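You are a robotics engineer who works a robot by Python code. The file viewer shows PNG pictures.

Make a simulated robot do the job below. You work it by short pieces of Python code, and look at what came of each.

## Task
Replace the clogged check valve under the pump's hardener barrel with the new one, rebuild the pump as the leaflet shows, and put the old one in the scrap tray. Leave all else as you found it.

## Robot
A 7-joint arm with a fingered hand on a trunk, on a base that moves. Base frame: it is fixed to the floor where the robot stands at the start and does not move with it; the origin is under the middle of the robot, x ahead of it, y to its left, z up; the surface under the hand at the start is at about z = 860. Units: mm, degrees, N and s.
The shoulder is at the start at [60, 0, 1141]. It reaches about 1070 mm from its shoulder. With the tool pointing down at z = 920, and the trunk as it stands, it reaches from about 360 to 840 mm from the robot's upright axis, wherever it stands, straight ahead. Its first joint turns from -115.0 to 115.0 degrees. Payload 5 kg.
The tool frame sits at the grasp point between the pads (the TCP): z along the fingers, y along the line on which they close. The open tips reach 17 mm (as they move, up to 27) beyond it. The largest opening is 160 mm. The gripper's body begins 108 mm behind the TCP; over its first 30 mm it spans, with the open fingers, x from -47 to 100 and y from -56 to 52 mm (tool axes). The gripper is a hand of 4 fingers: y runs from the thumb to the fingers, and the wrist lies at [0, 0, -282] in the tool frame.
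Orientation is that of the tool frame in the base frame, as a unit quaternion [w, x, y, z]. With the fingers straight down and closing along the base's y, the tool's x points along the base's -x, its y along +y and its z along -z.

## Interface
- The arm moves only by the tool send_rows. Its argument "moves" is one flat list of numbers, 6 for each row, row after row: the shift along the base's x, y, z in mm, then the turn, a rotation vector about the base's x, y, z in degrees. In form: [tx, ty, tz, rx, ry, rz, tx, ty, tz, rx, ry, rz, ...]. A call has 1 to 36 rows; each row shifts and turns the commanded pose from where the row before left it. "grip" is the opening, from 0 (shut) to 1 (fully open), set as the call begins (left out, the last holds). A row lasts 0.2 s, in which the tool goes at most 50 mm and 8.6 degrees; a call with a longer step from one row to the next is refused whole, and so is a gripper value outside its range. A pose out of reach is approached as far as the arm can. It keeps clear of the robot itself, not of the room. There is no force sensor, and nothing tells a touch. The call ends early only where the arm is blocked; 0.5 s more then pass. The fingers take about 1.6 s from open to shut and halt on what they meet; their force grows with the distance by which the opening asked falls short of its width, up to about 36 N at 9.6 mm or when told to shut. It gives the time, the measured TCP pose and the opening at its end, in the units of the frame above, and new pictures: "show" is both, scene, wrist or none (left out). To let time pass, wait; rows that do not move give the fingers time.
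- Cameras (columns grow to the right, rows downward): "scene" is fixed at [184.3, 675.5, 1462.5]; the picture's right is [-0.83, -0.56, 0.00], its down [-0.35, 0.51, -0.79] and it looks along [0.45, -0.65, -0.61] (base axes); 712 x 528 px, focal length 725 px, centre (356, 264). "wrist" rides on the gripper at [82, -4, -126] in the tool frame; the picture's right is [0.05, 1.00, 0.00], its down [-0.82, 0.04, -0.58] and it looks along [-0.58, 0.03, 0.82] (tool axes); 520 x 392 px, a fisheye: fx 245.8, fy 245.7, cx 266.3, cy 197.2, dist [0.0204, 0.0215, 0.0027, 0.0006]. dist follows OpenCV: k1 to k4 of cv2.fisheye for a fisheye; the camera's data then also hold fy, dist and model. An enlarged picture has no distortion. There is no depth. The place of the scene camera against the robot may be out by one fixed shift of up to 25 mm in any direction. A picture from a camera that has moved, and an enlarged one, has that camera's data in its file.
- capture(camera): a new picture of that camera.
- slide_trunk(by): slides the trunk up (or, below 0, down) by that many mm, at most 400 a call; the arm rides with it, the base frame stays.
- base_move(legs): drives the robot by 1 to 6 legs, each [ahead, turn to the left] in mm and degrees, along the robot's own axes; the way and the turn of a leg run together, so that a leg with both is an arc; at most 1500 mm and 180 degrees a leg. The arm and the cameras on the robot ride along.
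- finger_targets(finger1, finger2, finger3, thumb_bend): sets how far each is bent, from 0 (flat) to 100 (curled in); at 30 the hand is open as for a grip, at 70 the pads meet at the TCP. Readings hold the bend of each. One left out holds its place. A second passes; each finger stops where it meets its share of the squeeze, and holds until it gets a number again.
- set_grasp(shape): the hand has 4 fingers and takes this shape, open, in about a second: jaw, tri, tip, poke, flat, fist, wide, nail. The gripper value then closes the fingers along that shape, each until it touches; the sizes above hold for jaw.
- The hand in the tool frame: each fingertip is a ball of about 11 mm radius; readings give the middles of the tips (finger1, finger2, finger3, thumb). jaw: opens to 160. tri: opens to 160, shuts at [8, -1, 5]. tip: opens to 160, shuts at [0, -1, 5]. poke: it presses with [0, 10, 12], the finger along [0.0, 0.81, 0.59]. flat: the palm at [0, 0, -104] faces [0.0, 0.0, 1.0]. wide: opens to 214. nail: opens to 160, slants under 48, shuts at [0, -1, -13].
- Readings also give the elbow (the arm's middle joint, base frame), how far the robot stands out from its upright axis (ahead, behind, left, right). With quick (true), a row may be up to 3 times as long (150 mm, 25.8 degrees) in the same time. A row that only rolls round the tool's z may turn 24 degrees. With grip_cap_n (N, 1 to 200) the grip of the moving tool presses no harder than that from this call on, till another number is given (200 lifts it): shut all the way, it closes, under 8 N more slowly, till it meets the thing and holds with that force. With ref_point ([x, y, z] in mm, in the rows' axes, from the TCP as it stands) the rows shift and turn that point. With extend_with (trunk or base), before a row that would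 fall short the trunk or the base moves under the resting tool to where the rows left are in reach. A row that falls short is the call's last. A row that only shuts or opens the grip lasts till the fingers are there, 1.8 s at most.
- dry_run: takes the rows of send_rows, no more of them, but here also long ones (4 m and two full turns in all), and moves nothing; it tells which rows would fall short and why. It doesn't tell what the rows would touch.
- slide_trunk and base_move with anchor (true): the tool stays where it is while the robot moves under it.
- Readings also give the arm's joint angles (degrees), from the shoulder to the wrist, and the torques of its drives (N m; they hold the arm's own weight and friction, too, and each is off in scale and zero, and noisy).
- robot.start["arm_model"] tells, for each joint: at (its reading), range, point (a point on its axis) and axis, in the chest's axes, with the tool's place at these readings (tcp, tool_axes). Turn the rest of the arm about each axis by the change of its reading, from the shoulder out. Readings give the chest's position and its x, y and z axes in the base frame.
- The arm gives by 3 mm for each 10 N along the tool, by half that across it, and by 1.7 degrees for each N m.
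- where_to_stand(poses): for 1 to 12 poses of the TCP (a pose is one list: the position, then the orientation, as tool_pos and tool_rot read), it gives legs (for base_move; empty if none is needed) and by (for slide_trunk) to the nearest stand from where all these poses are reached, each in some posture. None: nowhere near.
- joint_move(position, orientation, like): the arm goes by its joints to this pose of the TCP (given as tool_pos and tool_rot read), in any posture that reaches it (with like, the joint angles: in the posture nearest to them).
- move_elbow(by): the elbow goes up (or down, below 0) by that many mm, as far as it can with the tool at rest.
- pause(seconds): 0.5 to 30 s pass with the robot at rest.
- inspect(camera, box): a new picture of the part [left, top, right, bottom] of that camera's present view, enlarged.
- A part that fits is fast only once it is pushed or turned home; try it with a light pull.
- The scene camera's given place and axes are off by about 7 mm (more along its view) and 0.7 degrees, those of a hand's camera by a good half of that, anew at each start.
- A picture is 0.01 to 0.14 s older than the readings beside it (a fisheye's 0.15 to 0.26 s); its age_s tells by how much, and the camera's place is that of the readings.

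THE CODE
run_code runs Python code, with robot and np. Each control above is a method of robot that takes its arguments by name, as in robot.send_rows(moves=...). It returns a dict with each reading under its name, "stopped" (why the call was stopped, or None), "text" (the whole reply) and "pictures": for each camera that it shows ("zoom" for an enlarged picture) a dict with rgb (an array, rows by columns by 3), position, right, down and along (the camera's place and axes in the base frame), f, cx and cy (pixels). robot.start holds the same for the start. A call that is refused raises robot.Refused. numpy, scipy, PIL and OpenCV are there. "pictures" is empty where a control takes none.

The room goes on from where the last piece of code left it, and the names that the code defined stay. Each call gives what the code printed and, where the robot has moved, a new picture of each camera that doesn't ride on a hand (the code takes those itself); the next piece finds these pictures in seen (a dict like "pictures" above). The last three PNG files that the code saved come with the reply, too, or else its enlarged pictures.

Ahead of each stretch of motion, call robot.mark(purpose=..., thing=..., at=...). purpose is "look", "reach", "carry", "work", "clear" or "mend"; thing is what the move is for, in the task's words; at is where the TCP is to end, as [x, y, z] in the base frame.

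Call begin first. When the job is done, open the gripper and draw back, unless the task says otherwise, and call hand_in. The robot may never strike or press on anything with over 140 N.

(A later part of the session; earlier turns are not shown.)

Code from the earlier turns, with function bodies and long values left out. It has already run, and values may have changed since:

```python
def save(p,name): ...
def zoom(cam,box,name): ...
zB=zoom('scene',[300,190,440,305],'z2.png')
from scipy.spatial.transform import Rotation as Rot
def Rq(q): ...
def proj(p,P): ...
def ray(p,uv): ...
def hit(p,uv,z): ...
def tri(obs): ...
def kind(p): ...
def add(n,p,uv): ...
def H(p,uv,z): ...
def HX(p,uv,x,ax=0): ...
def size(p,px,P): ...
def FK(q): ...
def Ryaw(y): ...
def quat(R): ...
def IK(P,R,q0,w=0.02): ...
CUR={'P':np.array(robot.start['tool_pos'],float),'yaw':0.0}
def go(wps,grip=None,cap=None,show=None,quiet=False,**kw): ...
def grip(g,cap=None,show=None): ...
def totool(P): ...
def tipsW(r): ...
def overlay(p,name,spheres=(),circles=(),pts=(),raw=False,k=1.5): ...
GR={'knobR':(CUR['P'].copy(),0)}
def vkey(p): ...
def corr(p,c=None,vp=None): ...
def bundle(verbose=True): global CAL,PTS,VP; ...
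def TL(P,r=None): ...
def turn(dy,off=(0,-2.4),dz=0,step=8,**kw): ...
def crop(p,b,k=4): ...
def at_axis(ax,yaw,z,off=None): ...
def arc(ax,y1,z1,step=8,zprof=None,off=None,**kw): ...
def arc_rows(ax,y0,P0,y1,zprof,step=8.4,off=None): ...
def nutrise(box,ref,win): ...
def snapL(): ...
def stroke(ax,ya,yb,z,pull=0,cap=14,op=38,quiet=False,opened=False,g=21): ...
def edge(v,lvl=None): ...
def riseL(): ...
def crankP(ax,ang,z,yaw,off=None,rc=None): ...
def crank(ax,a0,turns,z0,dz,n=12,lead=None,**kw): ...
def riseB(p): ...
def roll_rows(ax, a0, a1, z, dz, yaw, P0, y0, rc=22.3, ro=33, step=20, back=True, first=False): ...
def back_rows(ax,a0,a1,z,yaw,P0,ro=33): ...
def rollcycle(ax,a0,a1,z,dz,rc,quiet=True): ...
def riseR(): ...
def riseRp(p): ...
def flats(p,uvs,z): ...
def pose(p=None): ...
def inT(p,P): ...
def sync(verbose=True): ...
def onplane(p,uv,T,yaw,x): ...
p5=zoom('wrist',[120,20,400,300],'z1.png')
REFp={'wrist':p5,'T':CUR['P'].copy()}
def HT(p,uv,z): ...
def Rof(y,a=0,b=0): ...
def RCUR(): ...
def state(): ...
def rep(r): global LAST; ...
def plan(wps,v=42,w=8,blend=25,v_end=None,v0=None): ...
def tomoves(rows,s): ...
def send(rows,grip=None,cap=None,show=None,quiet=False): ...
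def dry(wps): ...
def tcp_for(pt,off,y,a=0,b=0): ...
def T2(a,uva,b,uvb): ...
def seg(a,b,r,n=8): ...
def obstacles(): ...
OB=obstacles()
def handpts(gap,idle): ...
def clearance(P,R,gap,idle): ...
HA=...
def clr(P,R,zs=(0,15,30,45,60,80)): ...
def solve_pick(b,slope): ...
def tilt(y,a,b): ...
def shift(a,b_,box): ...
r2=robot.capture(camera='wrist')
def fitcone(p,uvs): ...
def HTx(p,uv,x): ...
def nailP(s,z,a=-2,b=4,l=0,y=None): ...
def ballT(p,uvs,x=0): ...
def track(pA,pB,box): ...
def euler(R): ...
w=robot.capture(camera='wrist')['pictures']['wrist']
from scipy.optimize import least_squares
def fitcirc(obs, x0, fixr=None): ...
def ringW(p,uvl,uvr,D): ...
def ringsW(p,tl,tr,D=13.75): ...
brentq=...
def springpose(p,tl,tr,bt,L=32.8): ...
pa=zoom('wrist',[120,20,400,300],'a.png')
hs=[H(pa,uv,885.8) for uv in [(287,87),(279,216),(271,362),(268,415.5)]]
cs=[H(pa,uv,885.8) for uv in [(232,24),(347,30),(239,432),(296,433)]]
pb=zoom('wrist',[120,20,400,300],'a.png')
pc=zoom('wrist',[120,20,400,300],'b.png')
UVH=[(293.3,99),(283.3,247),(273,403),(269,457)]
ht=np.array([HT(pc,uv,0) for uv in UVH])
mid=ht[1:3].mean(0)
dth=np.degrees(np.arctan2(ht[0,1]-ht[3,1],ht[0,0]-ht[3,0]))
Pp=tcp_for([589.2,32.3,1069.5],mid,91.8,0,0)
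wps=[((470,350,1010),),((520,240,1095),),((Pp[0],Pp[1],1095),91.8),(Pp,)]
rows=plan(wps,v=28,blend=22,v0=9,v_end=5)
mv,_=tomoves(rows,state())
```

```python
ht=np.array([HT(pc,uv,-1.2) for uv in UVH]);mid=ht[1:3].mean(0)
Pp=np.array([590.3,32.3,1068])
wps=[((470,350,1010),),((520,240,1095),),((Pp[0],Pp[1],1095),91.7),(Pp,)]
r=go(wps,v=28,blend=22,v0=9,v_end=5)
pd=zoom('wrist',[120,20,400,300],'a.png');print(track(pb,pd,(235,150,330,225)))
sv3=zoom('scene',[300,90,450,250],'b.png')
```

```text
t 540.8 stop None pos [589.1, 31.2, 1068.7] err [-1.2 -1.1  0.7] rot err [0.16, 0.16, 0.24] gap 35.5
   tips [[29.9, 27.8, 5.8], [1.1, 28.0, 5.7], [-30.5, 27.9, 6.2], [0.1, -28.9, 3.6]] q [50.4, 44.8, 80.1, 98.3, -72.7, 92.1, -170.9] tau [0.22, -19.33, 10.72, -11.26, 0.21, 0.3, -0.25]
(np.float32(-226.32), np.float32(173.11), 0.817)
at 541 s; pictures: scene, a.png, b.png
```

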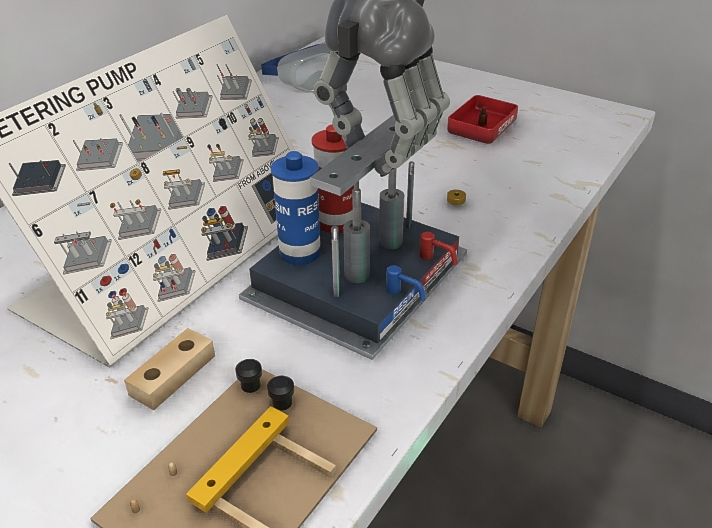

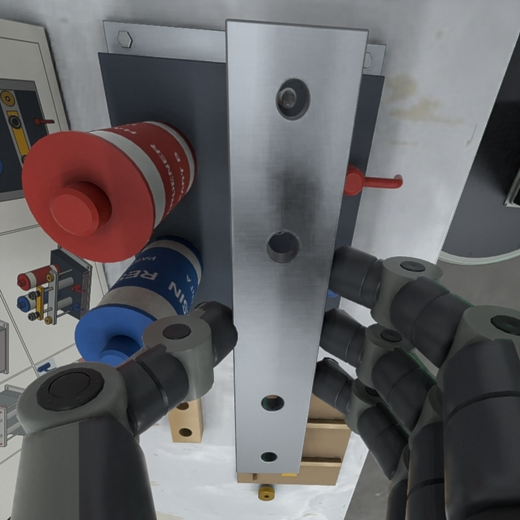

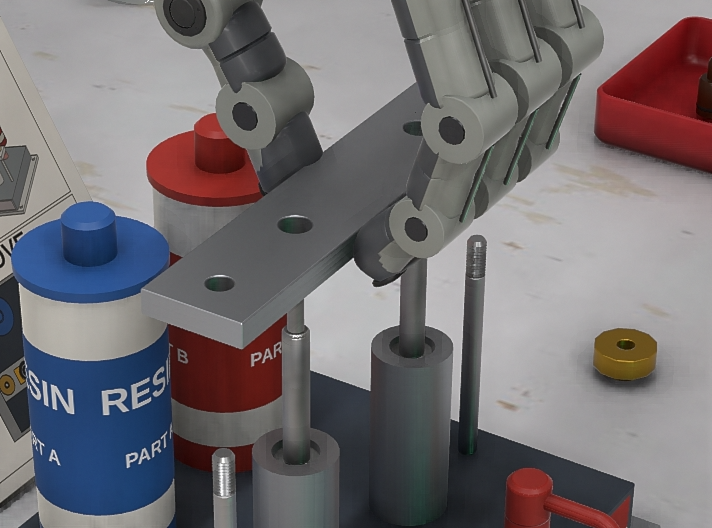

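```python
T,R=pose(pd);print(T)
hw=T+R.apply(ht);print(hw)
print('tri holes',T2(pd,UVH[2],sv3,(295,224)),T2(pd,UVH[3],sv3,(219.5,284)))
pz=zoom('wrist',[258,50,298,90],'a.png');pz2=zoom('wrist',[252,135,292,175],'b.png')
print('stud by wrist',H(pd,(288,99),1001.8),'scene',H(sv3,(477,239),1001.8),T2(pd,(288,99),sv3,(477,239)))
print('scene holes',H(sv3,(295,224),1069.7),H(sv3,(219.5,284),1069.7))
print('shoulder L',H(sv3,(296,331),1028),'stud L',H(sv3,(224,454),1001.8))
```

```text
[ 590.33   31.53 1067.81]
[[ 592.1   -56.5  1069.14]
 [ 590.37  -10.73 1069.07]
 [ 587.07   73.3  1068.95]
 [ 585.51  119.58 1068.88]]
tri holes (array([ 587.47,   73.65, 1068.94]), [0.5, 0.5]) (array([ 585.8 ,  119.96, 1068.84]), [0.4, 0.4])
stud by wrist [ 591.03  -56.55 1001.8 ] scene [ 589.87  -54.76 1001.8 ] (array([ 590.95,  -56.57, 1000.6 ]), [0.0, 0.0])
scene holes [ 587.28   74.73 1069.7 ] [ 585.39  121.06 1069.7 ]
shoulder L [ 586.44   75.7  1028.  ] stud L [ 585.89  120.55 1001.8 ]
at 541 s; pictures: a.png, b.png
```

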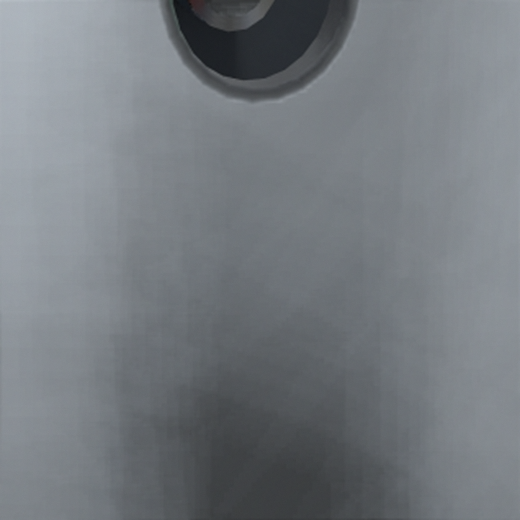

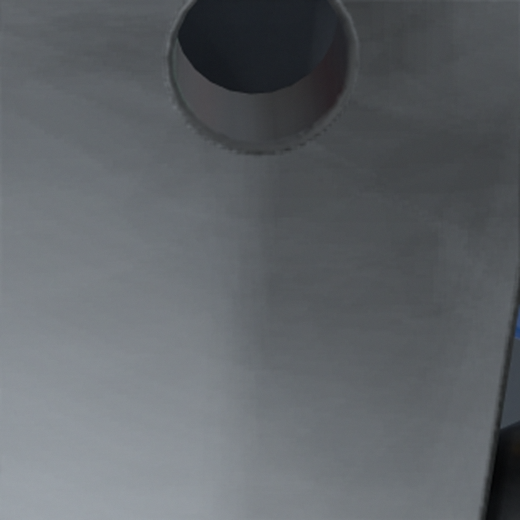

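```python
P1=CUR['P']+[-0.2,0,0]
r=go([(P1+[0,0,-4],91.5),(np.r_[P1[:2],1040],)],v=4,v0=3,v_end=2.5,blend=2)
pe=zoom('wrist',[120,20,400,300],'a.png')
pz=zoom('wrist',[240,105,300,165],'c.png')
sv3=zoom('scene',[310,130,430,250],'b.png')
```

```text
t 542.7 stop None pos [589.3, 34.1, 1040.7] err [-0.8  1.8  0.7] rot err [0.08, 0.08, -0.04] gap 35.5
   tips [[29.9, 27.8, 5.8], [1.1, 28.0, 5.7], [-30.5, 27.9, 6.2], [0.1, -28.9, 3.6]] q [49.7, 46.4, 78.4, 100.2, -73.3, 88.8, -167.7] tau [-0.57, -17.88, 11.22, -10.11, 0.06, 0.22, -0.27]
at 543 s; pictures: scene, a.png, c.png, b.png
```

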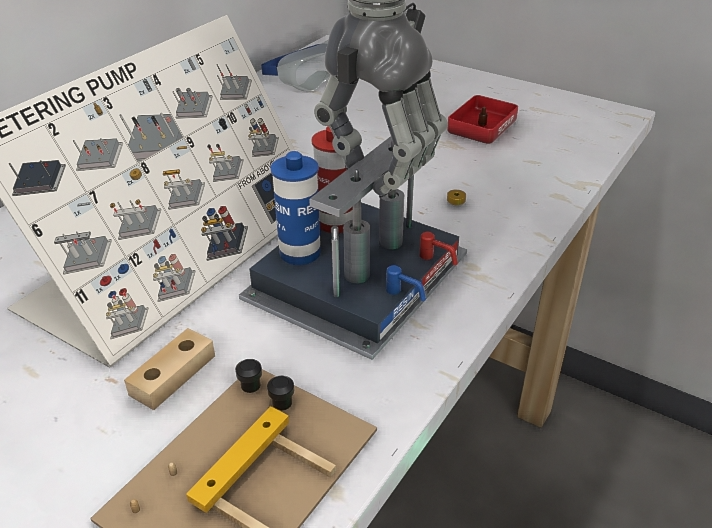

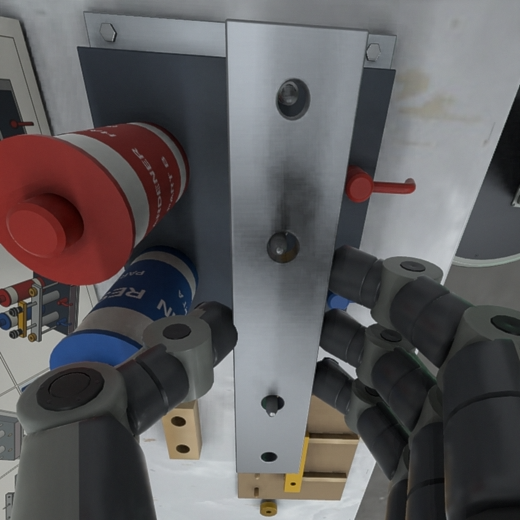

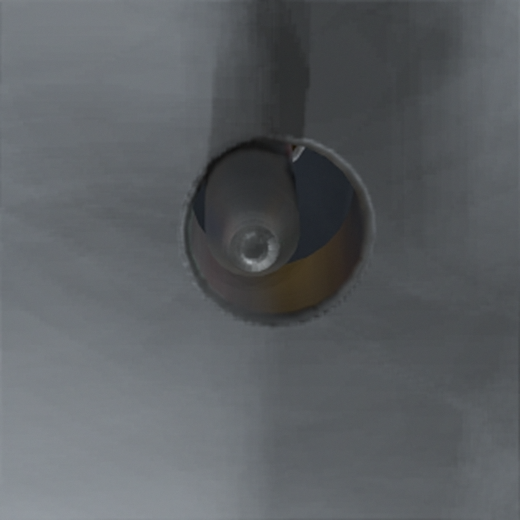

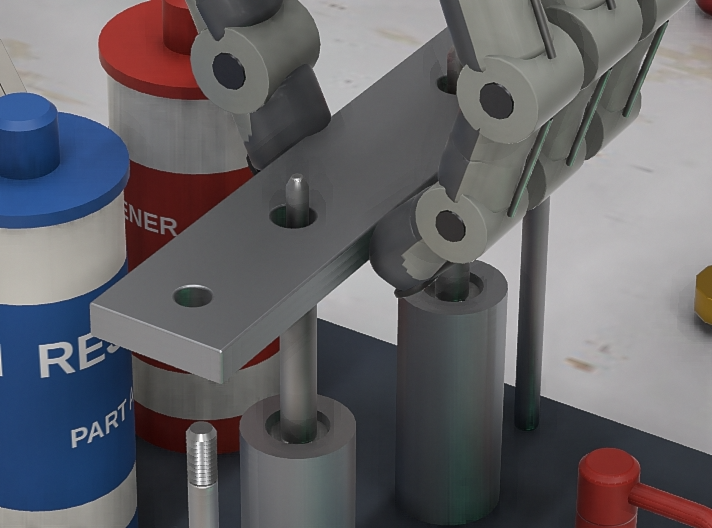

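```python
T,R=pose(pz);print(T)
hR=HT(pz,(278,230),-1.2);zt=-(1053-1040.5)
pR=HT(pz,(255,245),zt);print('right hole',hR,'pin',pR,R.apply(pR-hR))
pz3=zoom('wrist',[245,215,285,265],'a.png');pz4=zoom('wrist',[255,15,305,65],'b.png')
```

```text
[ 590.37   32.59 1042.04]
right hole [42.22  1.33 -1.2 ] pin [ 45.33  -0.56 -12.5 ] [ 2.01 -3.07 11.29]
at 543 s; pictures: a.png, b.png
```

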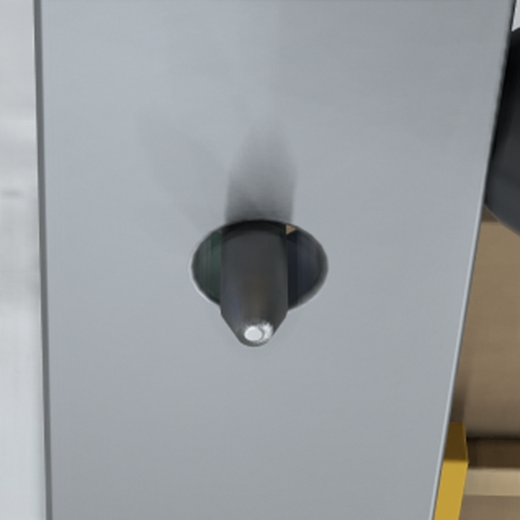

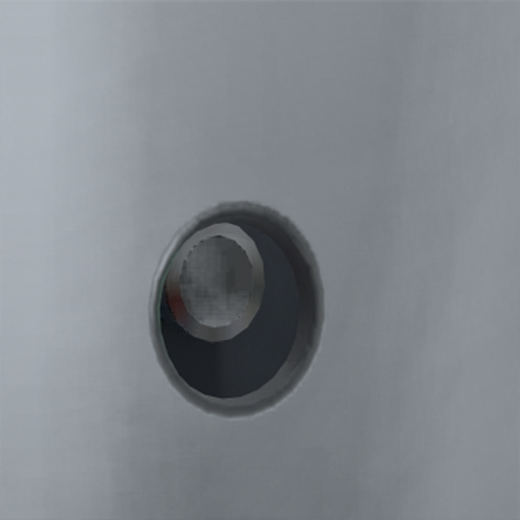

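```python
hL,e1=T2(pz3,(259,267),sv3,(293,215));pL,e2=T2(pz3,(254,333),sv3,(296,177));print('left',hL,pL,pL-hL,e1,e2)
dzp=pL[2]-hL[2]
pR=HT(pz,(255,245),-1.2-dzp);print('right',R.apply(pR-hR))
hS=HT(pz4,(237,309),-1.2);pS=HT(pz4,(217,281),1040.5-1001.3);print('stud',R.apply(pS-hS))
print('left stud',H(sv3,(202,428),1001.3),H(sv3,(193,296),hL[2]))
```

```text
left [ 587.91   75.34 1042.5 ] [ 588.5    73.09 1052.55] [ 0.59 -2.25 10.06] [0.2, 0.2] [0.2, 0.2]
right [ 1.95 -2.6  10.05]
stud [ -0.31  -1.77 -40.4 ]
left stud [ 586.67  119.48 1001.3 ] [ 586.82  121.49 1042.5 ]
at 543 s; pictures: none, as the robot has not moved
```

```python
P1=CUR['P']+[0.7,-2.1,0]
r=go([(P1+[0,0,-1.5],),(P1+[0,0,-14],),(np.r_[P1[:2]+[-0.8,0.1],1013.5],)],v=3.2,v0=2.5,v_end=2.5,blend=1.5)
pe=zoom('wrist',[120,20,400,300],'a.png')
pz4=zoom('wrist',[255,15,305,65],'c.png')
sv3=zoom('scene',[305,175,385,255],'b.png')
```

```text
t 545.0 stop None pos [590.0, 31.9, 1012.8] err [ 0.   1.6 -0.7] rot err [0.08, 0.08, -0.04] gap 35.5
   tips [[29.9, 27.8, 5.8], [1.1, 28.0, 5.7], [-30.5, 27.9, 6.2], [0.1, -28.9, 3.6]] q [49.2, 48.7, 77.1, 101.8, -75.1, 86.2, -165.1] tau [-0.56, -19.65, 11.27, -9.88, 0.2, 0.33, -0.25]
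at 545 s; pictures: scene, a.png, c.png, b.png
```

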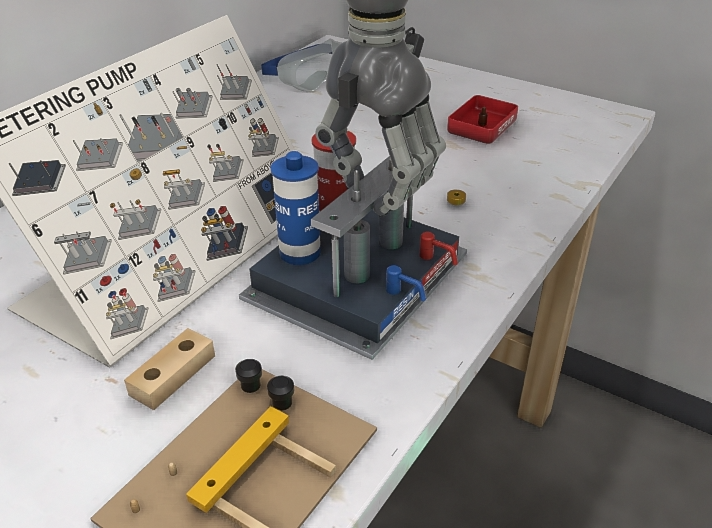

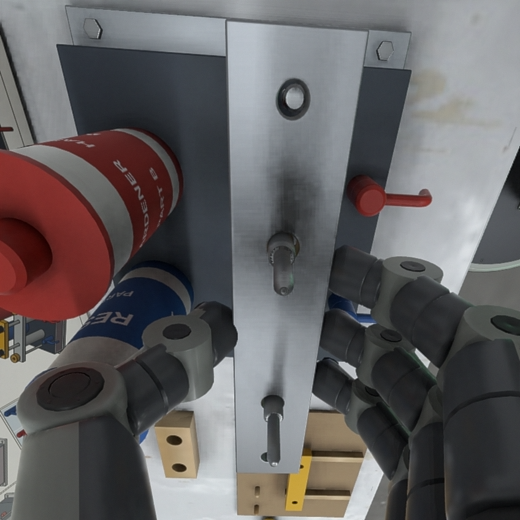

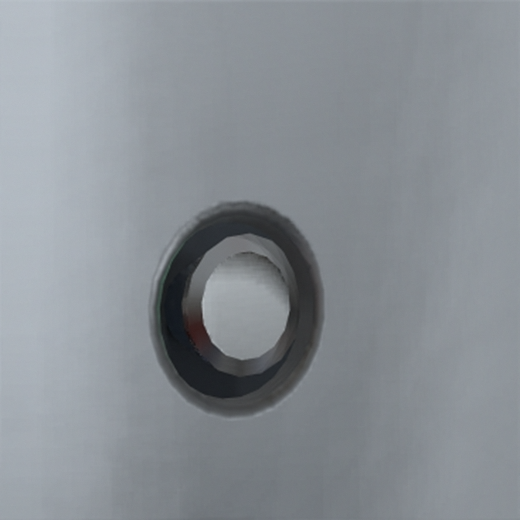

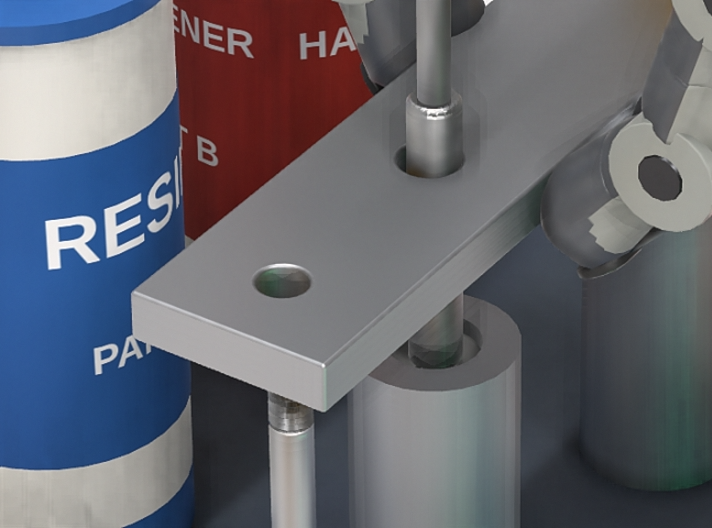

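```python
P1=CUR['P']+[-1.0,-0.2,0]
r=go([(P1+[0,0,-1.5],),(P1+[0,0,-14],),(np.r_[P1[:2],982.5],)],v=3.5,v0=2,v_end=1.5,blend=1.5)
pe=zoom('wrist',[120,20,400,300],'a.png')
sv3=zoom('scene',[300,190,440,305],'b.png')
save(zB,'c.png')
```

```text
t 547.4 stop None pos [588.4, 30.1, 983.5] err [-0.6  0.   1. ] rot err [0.16, 0.0, -0.04] gap 35.5
   tips [[29.9, 27.8, 5.8], [1.1, 28.0, 5.7], [-30.5, 27.9, 6.2], [0.1, -28.9, 3.6]] q [48.8, 50.4, 75.1, 103.8, -76.1, 82.7, -162.4] tau [-0.46, -19.82, 10.73, -8.3, 0.43, 1.16, -0.29]
at 547 s; pictures: scene, a.png, b.png, c.png
```

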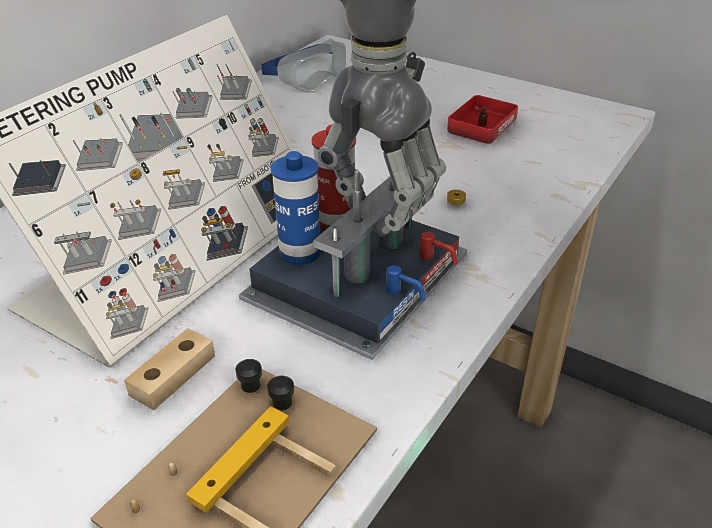

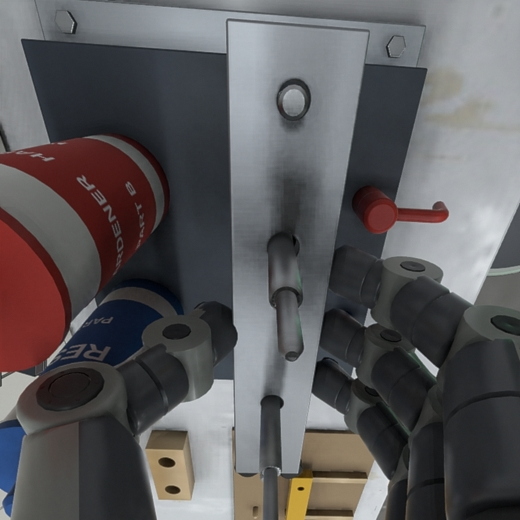

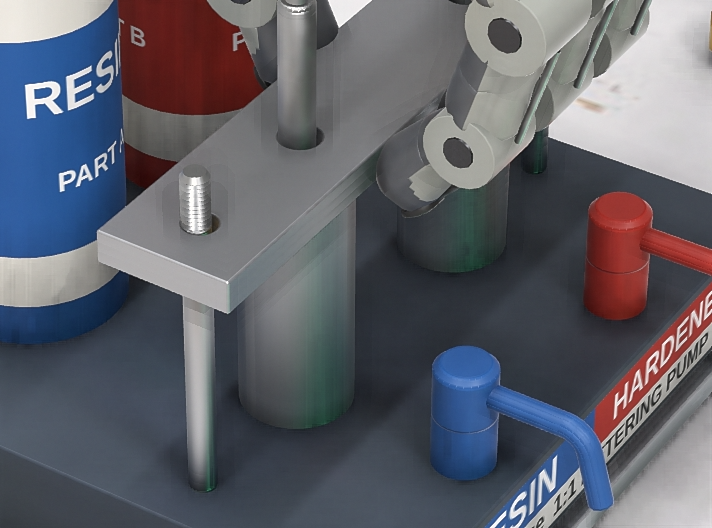

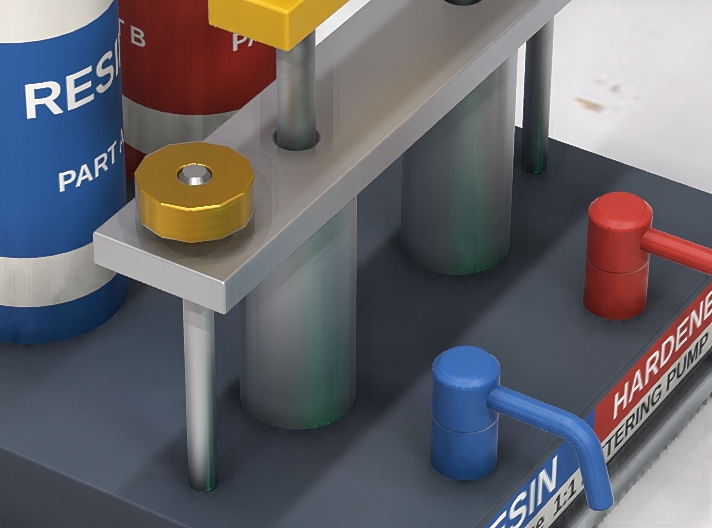

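```python
r=go([(CUR['P']+[0.3,0.7,0.3],)],v=1,v0=1,v_end=1,quiet=True)
robot.mark(purpose='clear',thing='plate',at=[589,32,1095])
r=grip(52)
r=go([(CUR['P']+[0,0.5,50],)],v=20,v0=5,v_end=15,quiet=True)
robot.mark(purpose='reach',thing='left brass nut',at=[562.5,504.3,860])
wps=[((589,33,1100),),((566,430,1085),91.6,-1.5,0),((563.5,504.3,990),),((563.5,504.3,925),)]
rows=plan(wps,v=42,blend=35,v0=18,v_end=12)
mv,_=tomoves(rows,state());print(len(rows),robot.dry_run(moves=mv)['text'])
r=send(rows)
r=robot.set_grasp(shape='nail');rep(r)
r=go([((563.5,504.3,888),)],grip=39,cap=200,v=3.8,v0=3.8,v_end=3)
pa=zoom('wrist',[185,110,345,270],'a.png')
sv3=zoom('scene',[300,130,450,305],'b.png')
```

```text
t 549.0 stop None pos [587.3, 31.4, 983.9] err [-2.   0.6  1.1] rot err [-0.0, 0.0, -0.2] gap 52.7
   tips [[29.5, 36.0, 5.9], [-0.5, 36.2, 5.6], [-30.3, 35.9, 6.2], [-0.2, -38.8, 4.4]] q [48.7, 50.4, 75.1, 103.8, -76.1, 82.7, -162.3] tau [-0.21, -19.96, 10.72, -8.89, 0.25, 0.4, -0.31]
18 every row is in reach
fingertips at the last pose, as now bent (base frame): [[528.0, 474.0, 920.0], [527.0, 504.0, 920.0], [526.0, 534.0, 920.0], [602.0, 506.0, 920.0]]
t 554.3 stop None pos [561.8, 504.0, 925.9] err [-1.7 -0.3  0.9] rot err [0.02, -0.2, 0.02] gap 53.2
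   tips [[29.5, 36.0, 5.9], [-0.5, 36.2, 5.6], [-30.3, 35.9, 6.2], [-0.2, -38.8, 4.4]] q [-19.3, 68.6, 60.7, 58.3, -83.3, 94.9, -141.9] tau [0.36, -31.62, 9.82, -8.06, 0.29, 0.26, -0.07]
t 555.2 stop None pos [563.9, 504.2, 926.8] err [ 0.4 -0.1  1.8] rot err [0.02, -0.2, 0.02] gap 160.0
   tips [[29.8, 120.2, -11.0], [-0.1, 89.6, 7.5], [-30.4, 115.4, -7.6], [0.4, -89.7, 5.1]] q [-19.3, 68.6, 60.8, 58.3, -83.2, 94.8, -141.9] tau [-0.54, -30.55, 9.82, -8.32, 0.27, 0.41, -0.27]
t 557.7 stop None pos [562.2, 504.5, 887.8] err [-1.3  0.2 -0.2] rot err [0.02, -0.2, 0.02] gap 42.3
   tips [[29.6, 122.3, -12.6], [-0.5, 25.2, -14.4], [-29.9, 122.8, -13.5], [-0.4, -34.8, -9.9]] q [-19.1, 71.9, 61.1, 58.9, -84.9, 91.9, -139.8] tau [-0.27, -32.12, 10.51, -7.65, 0.25, 0.42, -0.21]
at 558 s; pictures: scene, a.png, b.png
```

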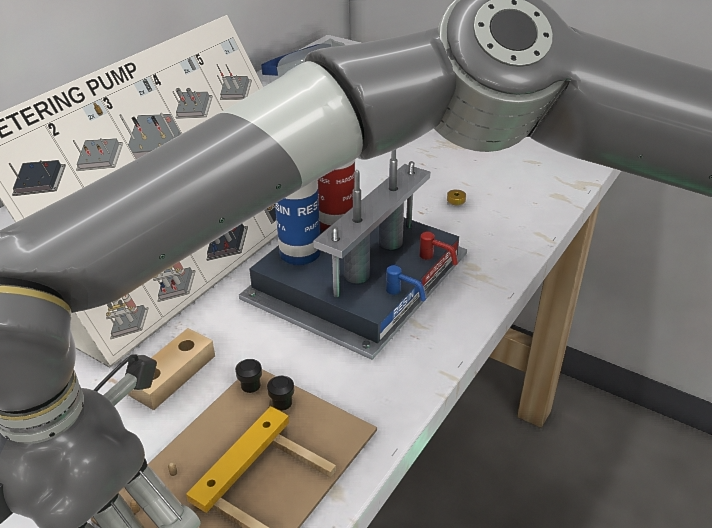

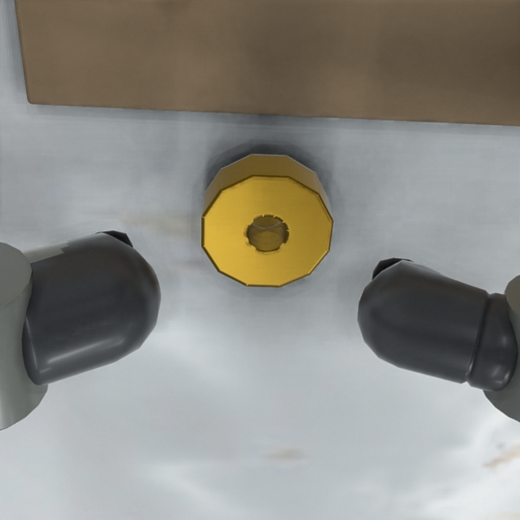

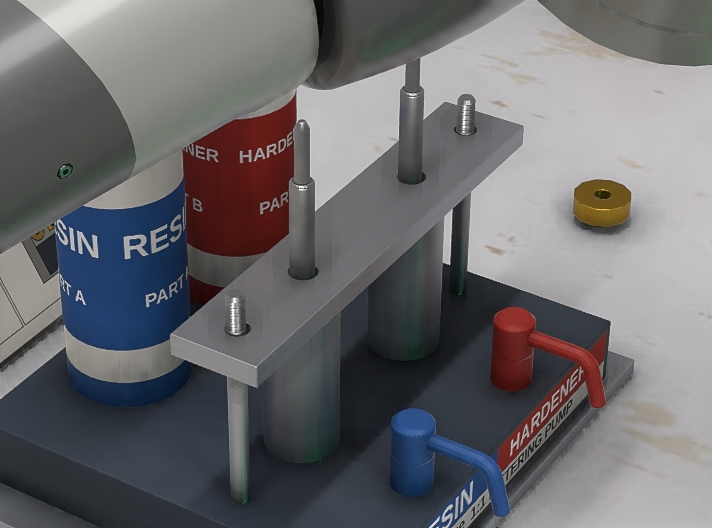

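```python
V=[(203,217),(221,192),(250,177),(290,177),(318,195),(333,222),(331,252),(311,275),(279,287),(248,286),(218,272),(202,247)]
def nutfit(p,V,z):
    X=np.array([H(p,uv,z) for uv in V]);c=X.mean(0);d=X-c;a=np.degrees(np.arctan2(d[:,1],d[:,0]))
    ph=np.degrees(np.angle(np.exp(1j*np.radians(a*12)).mean()))/12
    return c,2*np.hypot(d[:,0],d[:,1]).mean(),(ph+15)%30
for z in (873,875,877): print(z,nutfit(pa,V,z))
print(pose(pa)[0],CUR['P'])
print(ballT(pa,[(125,243),(148,265),(160,292),(156,322),(135,348)]),ballT(pa,[(385,270),(367,286),(358,310),(362,336),(380,358)]))
print(list(HA.keys())[:10],[ (k,len(v[0])) for k,v in HA.items()])
k=list(HA.keys())[0];print(set(HA[k][2]))
wf=r2['pictures']['wrist']
def ray_any(p,uv): return ray(corr(p),uv)
print('tip24 ',[HTx(wf,np.array(uv)/2,x).round(1) for uv,x in [((408,377),13),((282,448),15),((675,383),11),((768,473),12)]])
print('nail12',[HTx(w,np.array(uv)/2,x).round(1) for uv,x in [((382,384),13),((250,462),15),((683,398),11),((800,483),12)]])
print(set(o[2] for o in OB))
```

```text
873 (array([561.31, 505.5 , 873.  ]), np.float64(30.242569688395964), np.float64(1.6584186241602623))
875 (array([561.49, 504.27, 875.  ]), np.float64(29.818366453804146), np.float64(1.6584186241603103))
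877 (array([561.66, 503.04, 877.  ]), np.float64(29.394163219212317), np.float64(1.6584186241602765))
[562.76 505.08 888.93] [563.5 504.3 888. ]
(array([  0.  , -32.21, -11.24]), np.float64(12.036356475532223)) (array([  0.  ,  28.86, -12.46]), np.float64(10.179913525033923))
[(6, 24), (14, 12), (20, 2)] [((6, 24), 285), ((14, 12), 285), ((20, 2), 285)]
{'thumb', 'palm', 'idle-30', 'f2', 'idle30'}
tip24  [array([ 13. , -34.7, -16.5]), array([ 15. , -58. , -50.1]), array([ 11. ,  41.6, -10.8]), array([ 12. ,  56.4, -49.3])]
nail12 [array([ 13. , -41.1, -20.3]), array([ 15. , -64.1, -55.5]), array([ 11. ,  42.2, -18.2]), array([ 12. ,  64.1, -52.9])]
{'resinbarrel', 'tie', 'spout', 'resinrod', 'tieL', 'res', 'pipe'}
at 558 s; pictures: none, as the robot has not moved
```

```python
Pg=tcp_for([562.2,503.6,871.5],[0,0.3,-12.5],91.65,-1.5,0);print(Pg)
r=go([(Pg+[0,0,14],91.65),(Pg,)],v=8,v0=5,v_end=2,blend=4)
pa=zoom('wrist',[185,130,345,290],'a.png')
```

```text
[562.17 503.6  859.  ]
t 559.2 stop None pos [561.2, 505.9, 858.9] err [-0.97  2.3  -0.1 ] rot err [0.02, -0.2, -0.03] gap 39.6
   tips [[30.1, 125.0, -14.7], [-0.3, 29.8, -12.6], [-30.3, 124.2, -14.9], [0.1, -32.2, -14.5]] q [-19.1, 73.9, 60.2, 59.6, -84.9, 89.0, -138.0] tau [-0.03, -31.08, 10.48, -6.46, 0.27, 0.27, -0.23]
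at 559 s; pictures: scene, a.png
```

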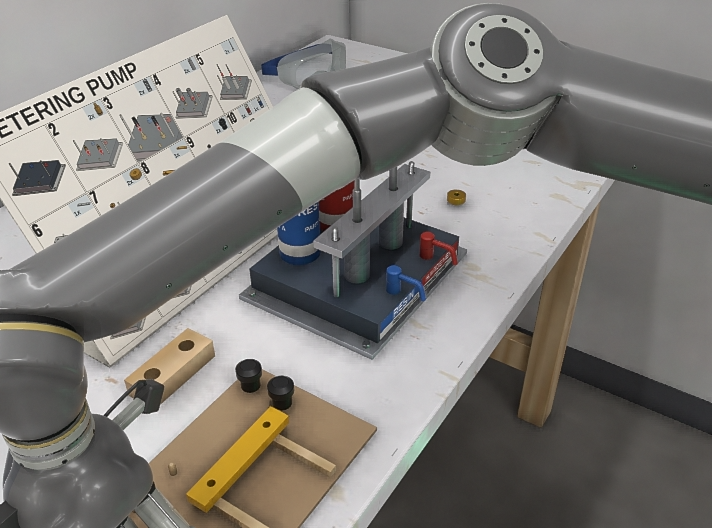

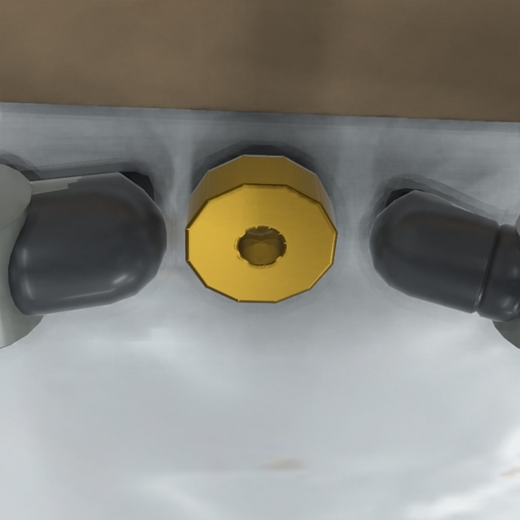

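```python
V=[(188,226),(209,199),(243,184),(287,185),(321,203),(337,231),(333,264),(309,289),(274,302),(238,302),(204,287),(186,259)]
def nutT(p,V,D=29.5):
    f=lambda z:2*np.linalg.norm((lambda X:X-X.mean(0))(np.array([HT(p,uv,z) for uv in V])),axis=1).mean()-D
    z=brentq(f,-50,60);X=np.array([HT(p,uv,z) for uv in V]);c=X.mean(0);d=X-c;a=np.arctan2(d[:,1],d[:,0])
    return c,(np.degrees(np.angle(np.exp(12j*a).mean()))/12+30)%30-15
print(nutT(pa,V),pose(pa)[0],nutfit(pa,V,875.5))
print(ballT(pa,[(135,183),(156,203),(166,232),(162,260),(143,287)]),ballT(pa,[(393,200),(376,220),(369,243),(375,268),(392,286)]))
```

```text
(array([  1.12,  -0.5 , -15.7 ]), np.float64(0.11928170794652537)) [563.06 505.42 859.18] (array([564.  , 503.86, 875.5 ]), np.float64(29.323840903403394), np.float64(1.0356198089029451))
(array([  0.  , -31.22, -13.67]), np.float64(12.40928726718948)) (array([  0.  ,  31.48, -11.45]), np.float64(10.259550213511112))
at 559 s; pictures: none, as the robot has not moved
```

```python
d=RCUR().apply([1.1,-1.4,0]);d[2]=0
r=send(np.array([np.r_[d,0]]+[np.zeros(4)]*4),grip=0,cap=10)
pb=zoom('wrist',[185,130,345,290],'a.png')
robot.mark(purpose='carry',thing='left brass nut',at=[586.2,120.3,990])
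r=go([(CUR['P']+[0,0,14],)],v=5,v0=3,v_end=3)
pc=zoom('wrist',[185,130,345,290],'b.png');print(track(pb,pc,(215,195,320,290)))
```

```text
t 560.7 stop None pos [560.1, 504.0, 860.6] err [-3.5   1.46  1.6 ] rot err [-0.06, 0.04, -0.03] gap 24.3
   tips [[29.6, 120.1, -11.1], [0.3, 21.1, -12.7], [-30.1, 113.5, -7.1], [0.7, -26.0, -13.7]] q [-19.0, 73.9, 60.2, 59.6, -84.7, 89.2, -138.2] tau [0.44, -30.52, 9.15, -8.4, -0.44, -0.2, -0.32]
t 562.0 stop None pos [562.4, 502.7, 873.8] err [-1.2   0.16  0.8 ] rot err [-0.06, 0.04, -0.03] gap 23.4
   tips [[30.2, 100.7, 1.5], [-0.1, 21.3, -12.5], [-29.9, 94.9, 4.0], [0.7, -26.0, -13.7]] q [-18.9, 72.7, 60.1, 59.3, -84.1, 90.3, -139.2] tau [-0.67, -30.55, 9.34, -8.61, 0.07, -0.01, -0.33]
(np.float32(0.72), np.float32(-2.2), 0.986)
at 562 s; pictures: scene, a.png, b.png
```

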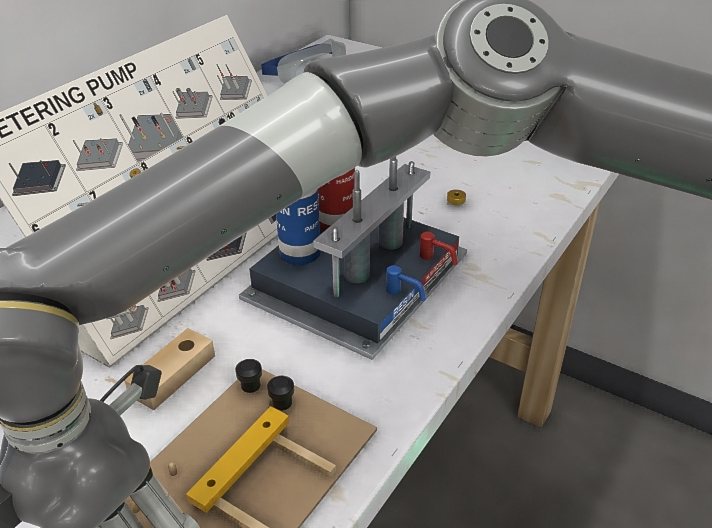

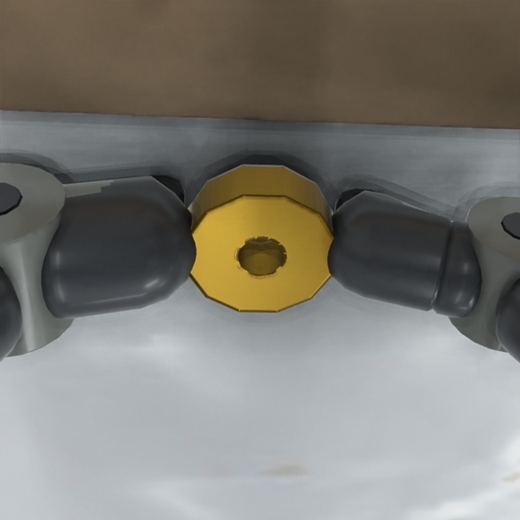

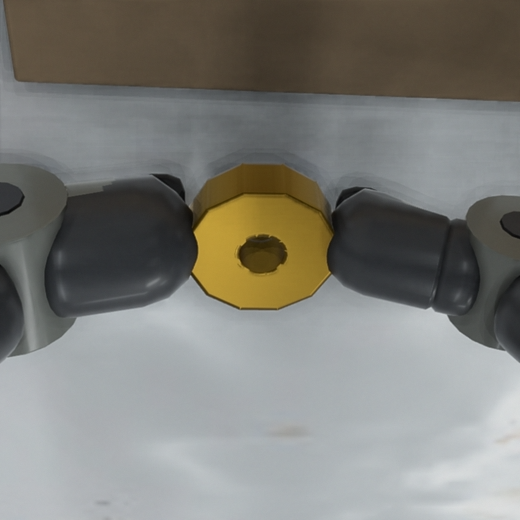

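```python
r=robot.pause(seconds=1.0);rep(r)
pd=zoom('wrist',[185,130,345,290],'b.png');print(track(pc,pd,(215,195,320,290)))
pz=zoom('wrist',[225,160,305,240],'a.png')
```

```text
t 563.0 stop None pos [562.1, 502.6, 874.1] err [-1.5   0.06  1.1 ] rot err [-0.15, 0.44, -0.19] gap 23.4
   tips [[30.2, 99.3, 2.9], [-0.1, 21.3, -12.5], [-29.9, 94.9, 4.0], [0.7, -26.0, -13.7]] q [-19.1, 72.8, 60.1, 58.9, -84.0, 90.7, -139.6] tau [-0.45, -30.11, 9.1, -7.85, -0.04, 0.24, -0.29]
(np.float32(-0.0), np.float32(0.03), 0.999)
at 563 s; pictures: scene, b.png, a.png
```

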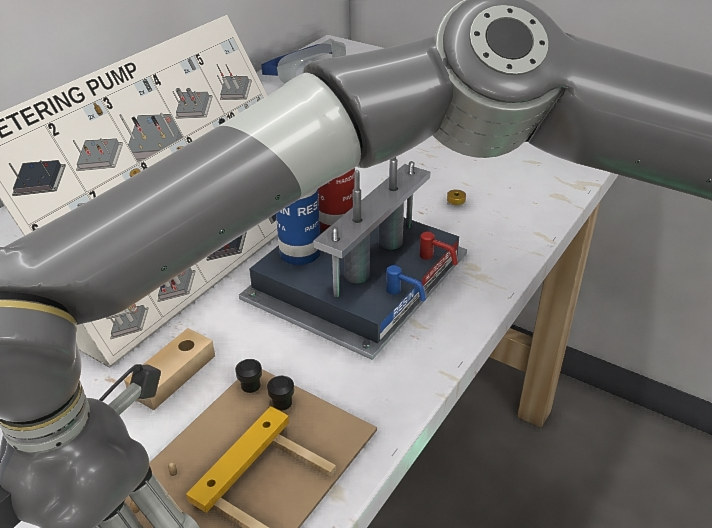

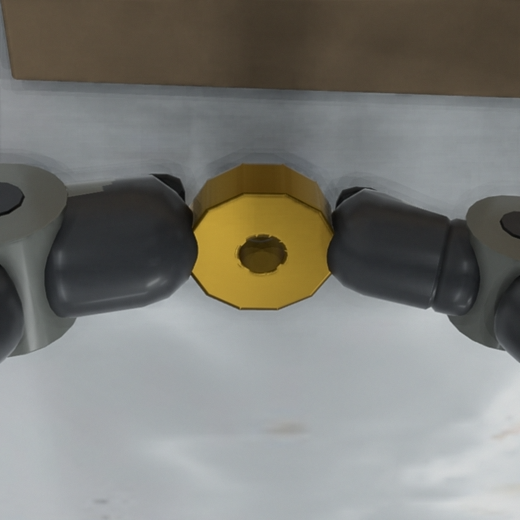

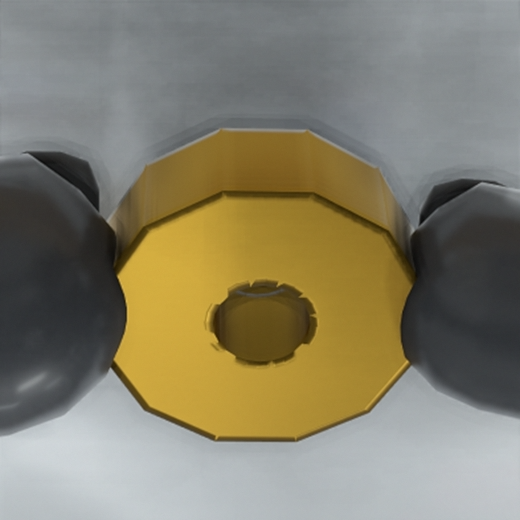

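```python
def nutpose(p,tops,bots,x0=(0,0,-15.5,0,0,0),D=29.5,band=10.3):
    T,R=pose(p);q=corr(p)
    def model(v,k,dz):
        a=np.radians(15+30*k);P=np.array([D/2*np.cos(a),D/2*np.sin(a),dz]);return T+R.apply(v[:3]+Rot.from_rotvec(np.radians(v[3:6])).apply(P))
    def f(v):
        o=[]
        for k,uv in tops: o+=list(proj(q,model(v,k,0))[0]-uv)
        for k,uv in bots: o+=list(proj(q,model(v,k,band))[0]-uv)
        return np.array(o)
    s=least_squares(f,np.array(x0,float));return s.x,np.abs(s.fun).max()
v,e_=nutpose(pz,[(0,(312,194)),(-1,(221,192)),(1,(388,233)),(-2,(146,229)),(5,(297,439)),(6,(215,438)),(4,(368,411)),(7,(146,408))],[(0,(307,130)),(-1,(220,128)),(1,(378,168)),(-2,(146,164))]);print(v,e_)
NUT_T=v[:3]+Rot.from_rotvec(np.radians(v[3:6])).apply([0,0,14.5]);print(NUT_T)
Pp=tcp_for([586.2,120.2,1007],NUT_T,104,-1.5,0);print(Pp)
wps=[((565,495,940),),((585,220,1040),102),((Pp[0],Pp[1],1040),104),(Pp,)]
rows=plan(wps,v=26,blend=25,v0=7,v_end=5)
mv,_=tomoves(rows,state());print(len(rows),robot.dry_run(moves=mv)['text'])
```

```text
[ -0.49  -0.29 -16.3    1.45   0.74  -0.89] 2.227576181539064
[-0.31 -0.66 -1.81]
[ 585.59  119.73 1005.21]
23 every row is in reach
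fingertips at the last pose, as now bent (base frame): [[496.0, 67.0, 1005.0], [565.0, 115.0, 1018.0], [485.0, 127.0, 1004.0], [610.0, 127.0, 1019.0]]
at 563 s; pictures: scene
```

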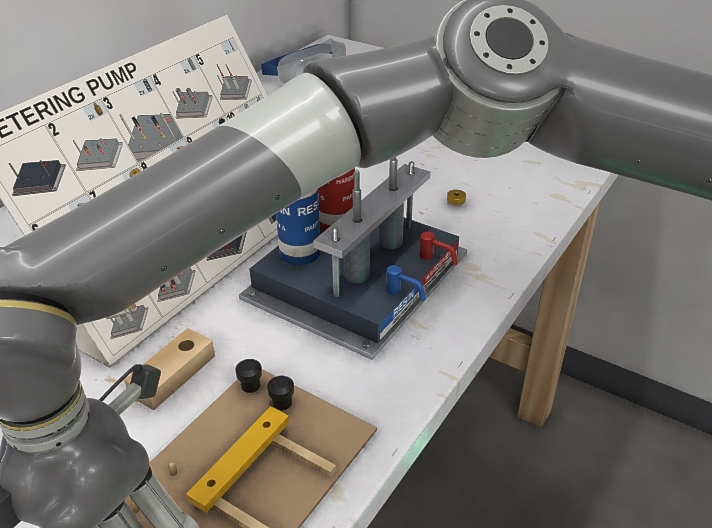

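```python
r=send(rows)
pe=zoom('wrist',[185,130,345,290],'a.png');print(track(pd,pe,(215,195,320,290)))
sv3=zoom('scene',[305,195,375,260],'b.png')
```

```text
t 567.8 stop None pos [585.1, 120.6, 1004.8] err [-0.49  0.87 -0.41] rot err [-0.05, -0.12, -0.19] gap 23.4
   tips [[29.0, 94.5, 4.6], [-0.1, 21.3, -12.5], [-29.9, 94.9, 4.0], [0.7, -26.0, -13.7]] q [37.3, 50.8, 75.9, 99.4, -77.1, 88.7, -168.9] tau [-0.27, -20.88, 11.45, -8.29, 0.24, 0.34, -0.11]
(np.float32(-0.46), np.float32(0.12), 0.961)
at 568 s; pictures: scene, a.png, b.png
```

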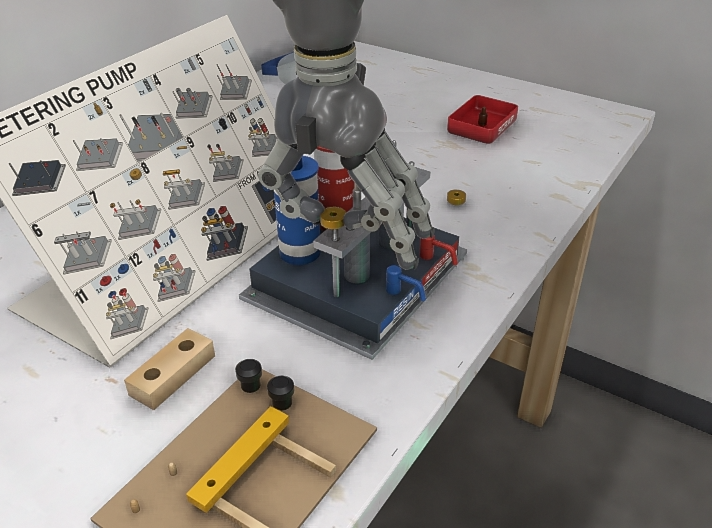

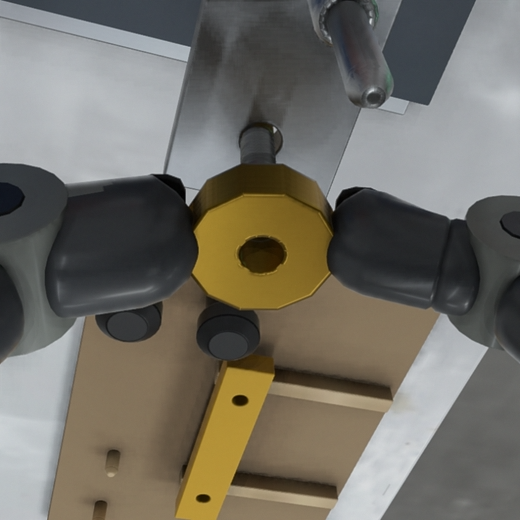

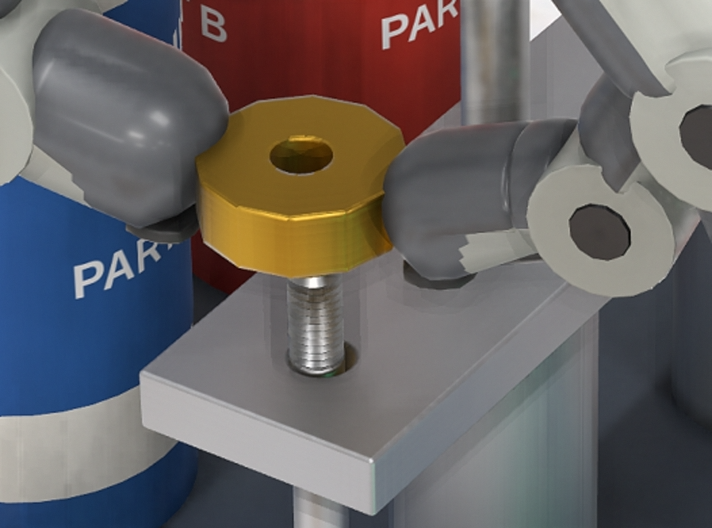

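```python
nc,e1=T2(pe,(262.3,254.3),sv3,(301.3,154.5));print(nc,e1,inT(pe,nc))
hc,e2=T2(pe,(261,139),sv3,(323,361));print('plate hole',hc,e2)
pz=zoom('wrist',[240,150,290,200],'a.png')
st=H(sv3,(316.8,362),hc[2]);print('stud by scene',st)
```

```text
[ 585.8   122.53 1021.29] [0.4, 0.4] [ -0.24  -0.51 -16.69]
plate hole [586.19 118.42 983.8 ] [0.3, 0.3]
stud by scene [587.1  119.24 983.8 ]
at 568 s; pictures: a.png
```

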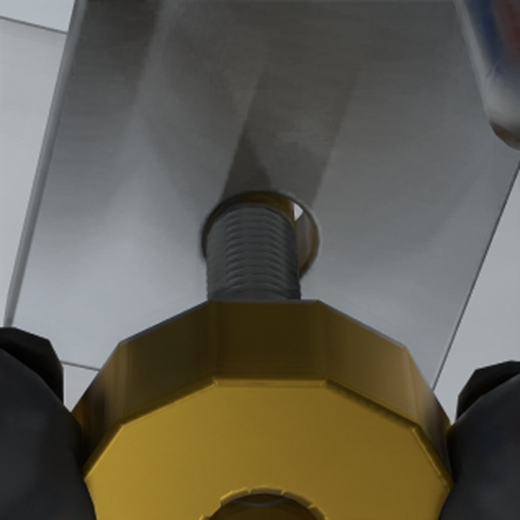

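```python
st,e2=T2(pz,(251,241),sv3,(316.8,362));print(st,e2)
r=go([(CUR['P']+[1.2,-3.1,-3.5],)],v=2.5,v0=2.5,v_end=1.5)
pe=zoom('wrist',[225,150,305,230],'a.png')
sv3=zoom('scene',[315,205,357,247],'b.png')
```

```text
[586.85 119.13 983.79] [0.3, 0.3]
t 568.8 stop None pos [586.5, 117.4, 1002.6] err [-0.29  0.77  0.89] rot err [-0.05, -0.12, -0.19] gap 23.4
   tips [[29.0, 94.5, 4.6], [-0.1, 21.3, -12.5], [-29.9, 94.9, 4.0], [0.7, -26.0, -13.7]] q [37.6, 51.0, 75.6, 99.5, -77.1, 88.3, -169.2] tau [-1.16, -19.77, 10.55, -9.27, 0.24, 0.6, -0.19]
at 569 s; pictures: scene, a.png, b.png
```

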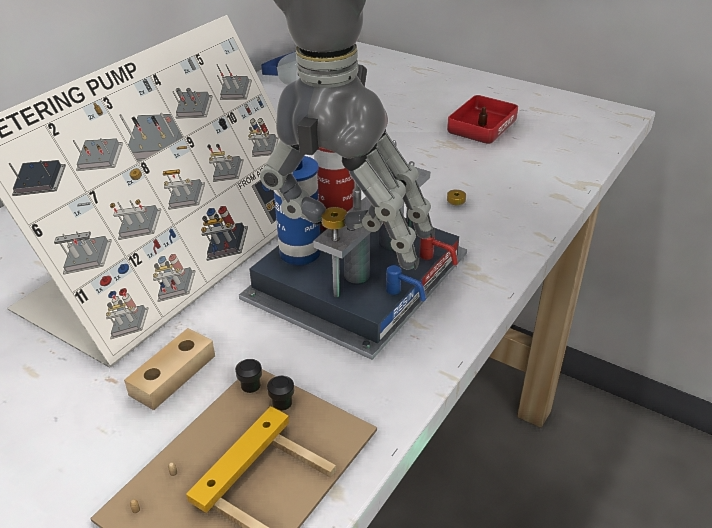

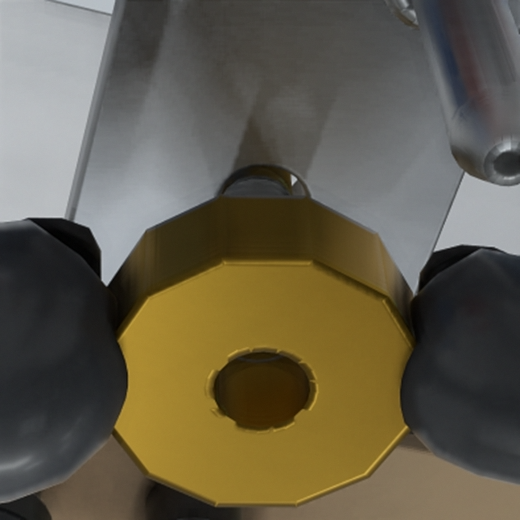

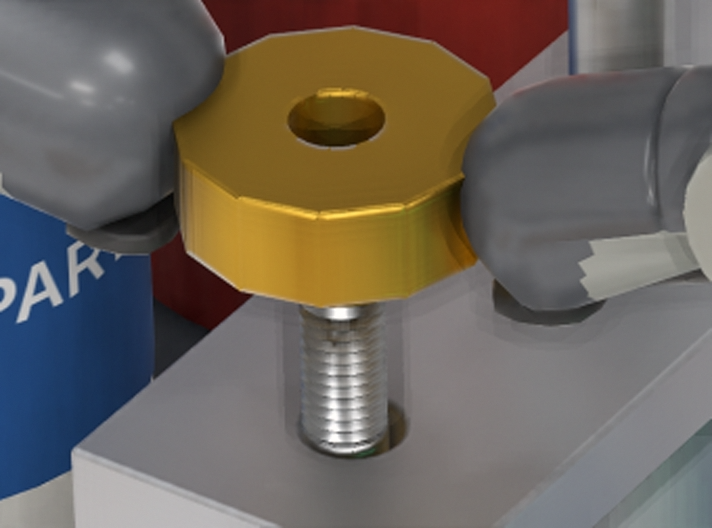

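```python
nc,e1=T2(pe,(262,391),sv3,(336.5,119));st,e2=T2(pe,(257,206),sv3,(345.5,433));print(nc,st,nc-st,e1,e2)
dx=np.clip((st-nc)[:2],-1.2,1.2);print(dx)
P1=CUR['P']+[dx[0],dx[1],0]
r=go([(P1+[0,0,-1],),(P1+[0,0,-8],)],v=2,v0=1.5,v_end=2,blend=0.5)
pe2=zoom('wrist',[225,150,305,230],'a.png');print(track(pe,pe2,(160,210,370,480)))
sv3=zoom('scene',[315,205,357,247],'b.png')
```

```text
[ 587.06  119.22 1018.45] [586.34 120.2  984.84] [ 0.72 -0.98 33.62] [0.1, 0.1] [0.0, 0.0]
[-0.72  0.98]
t 570.3 stop None pos [585.2, 117.6, 994.2] err [-0.86 -0.01  0.49] rot err [-0.05, -0.12, -0.19] gap 23.4
   tips [[29.0, 94.5, 4.6], [-0.1, 21.3, -12.5], [-29.9, 94.9, 4.0], [0.7, -26.0, -13.7]] q [37.4, 51.5, 75.1, 100.0, -77.4, 87.4, -168.3] tau [-0.34, -21.0, 11.7, -8.65, 0.28, 0.43, -0.28]
(np.float32(0.09), np.float32(-0.08), 0.989)
at 570 s; pictures: scene, a.png, b.png
```

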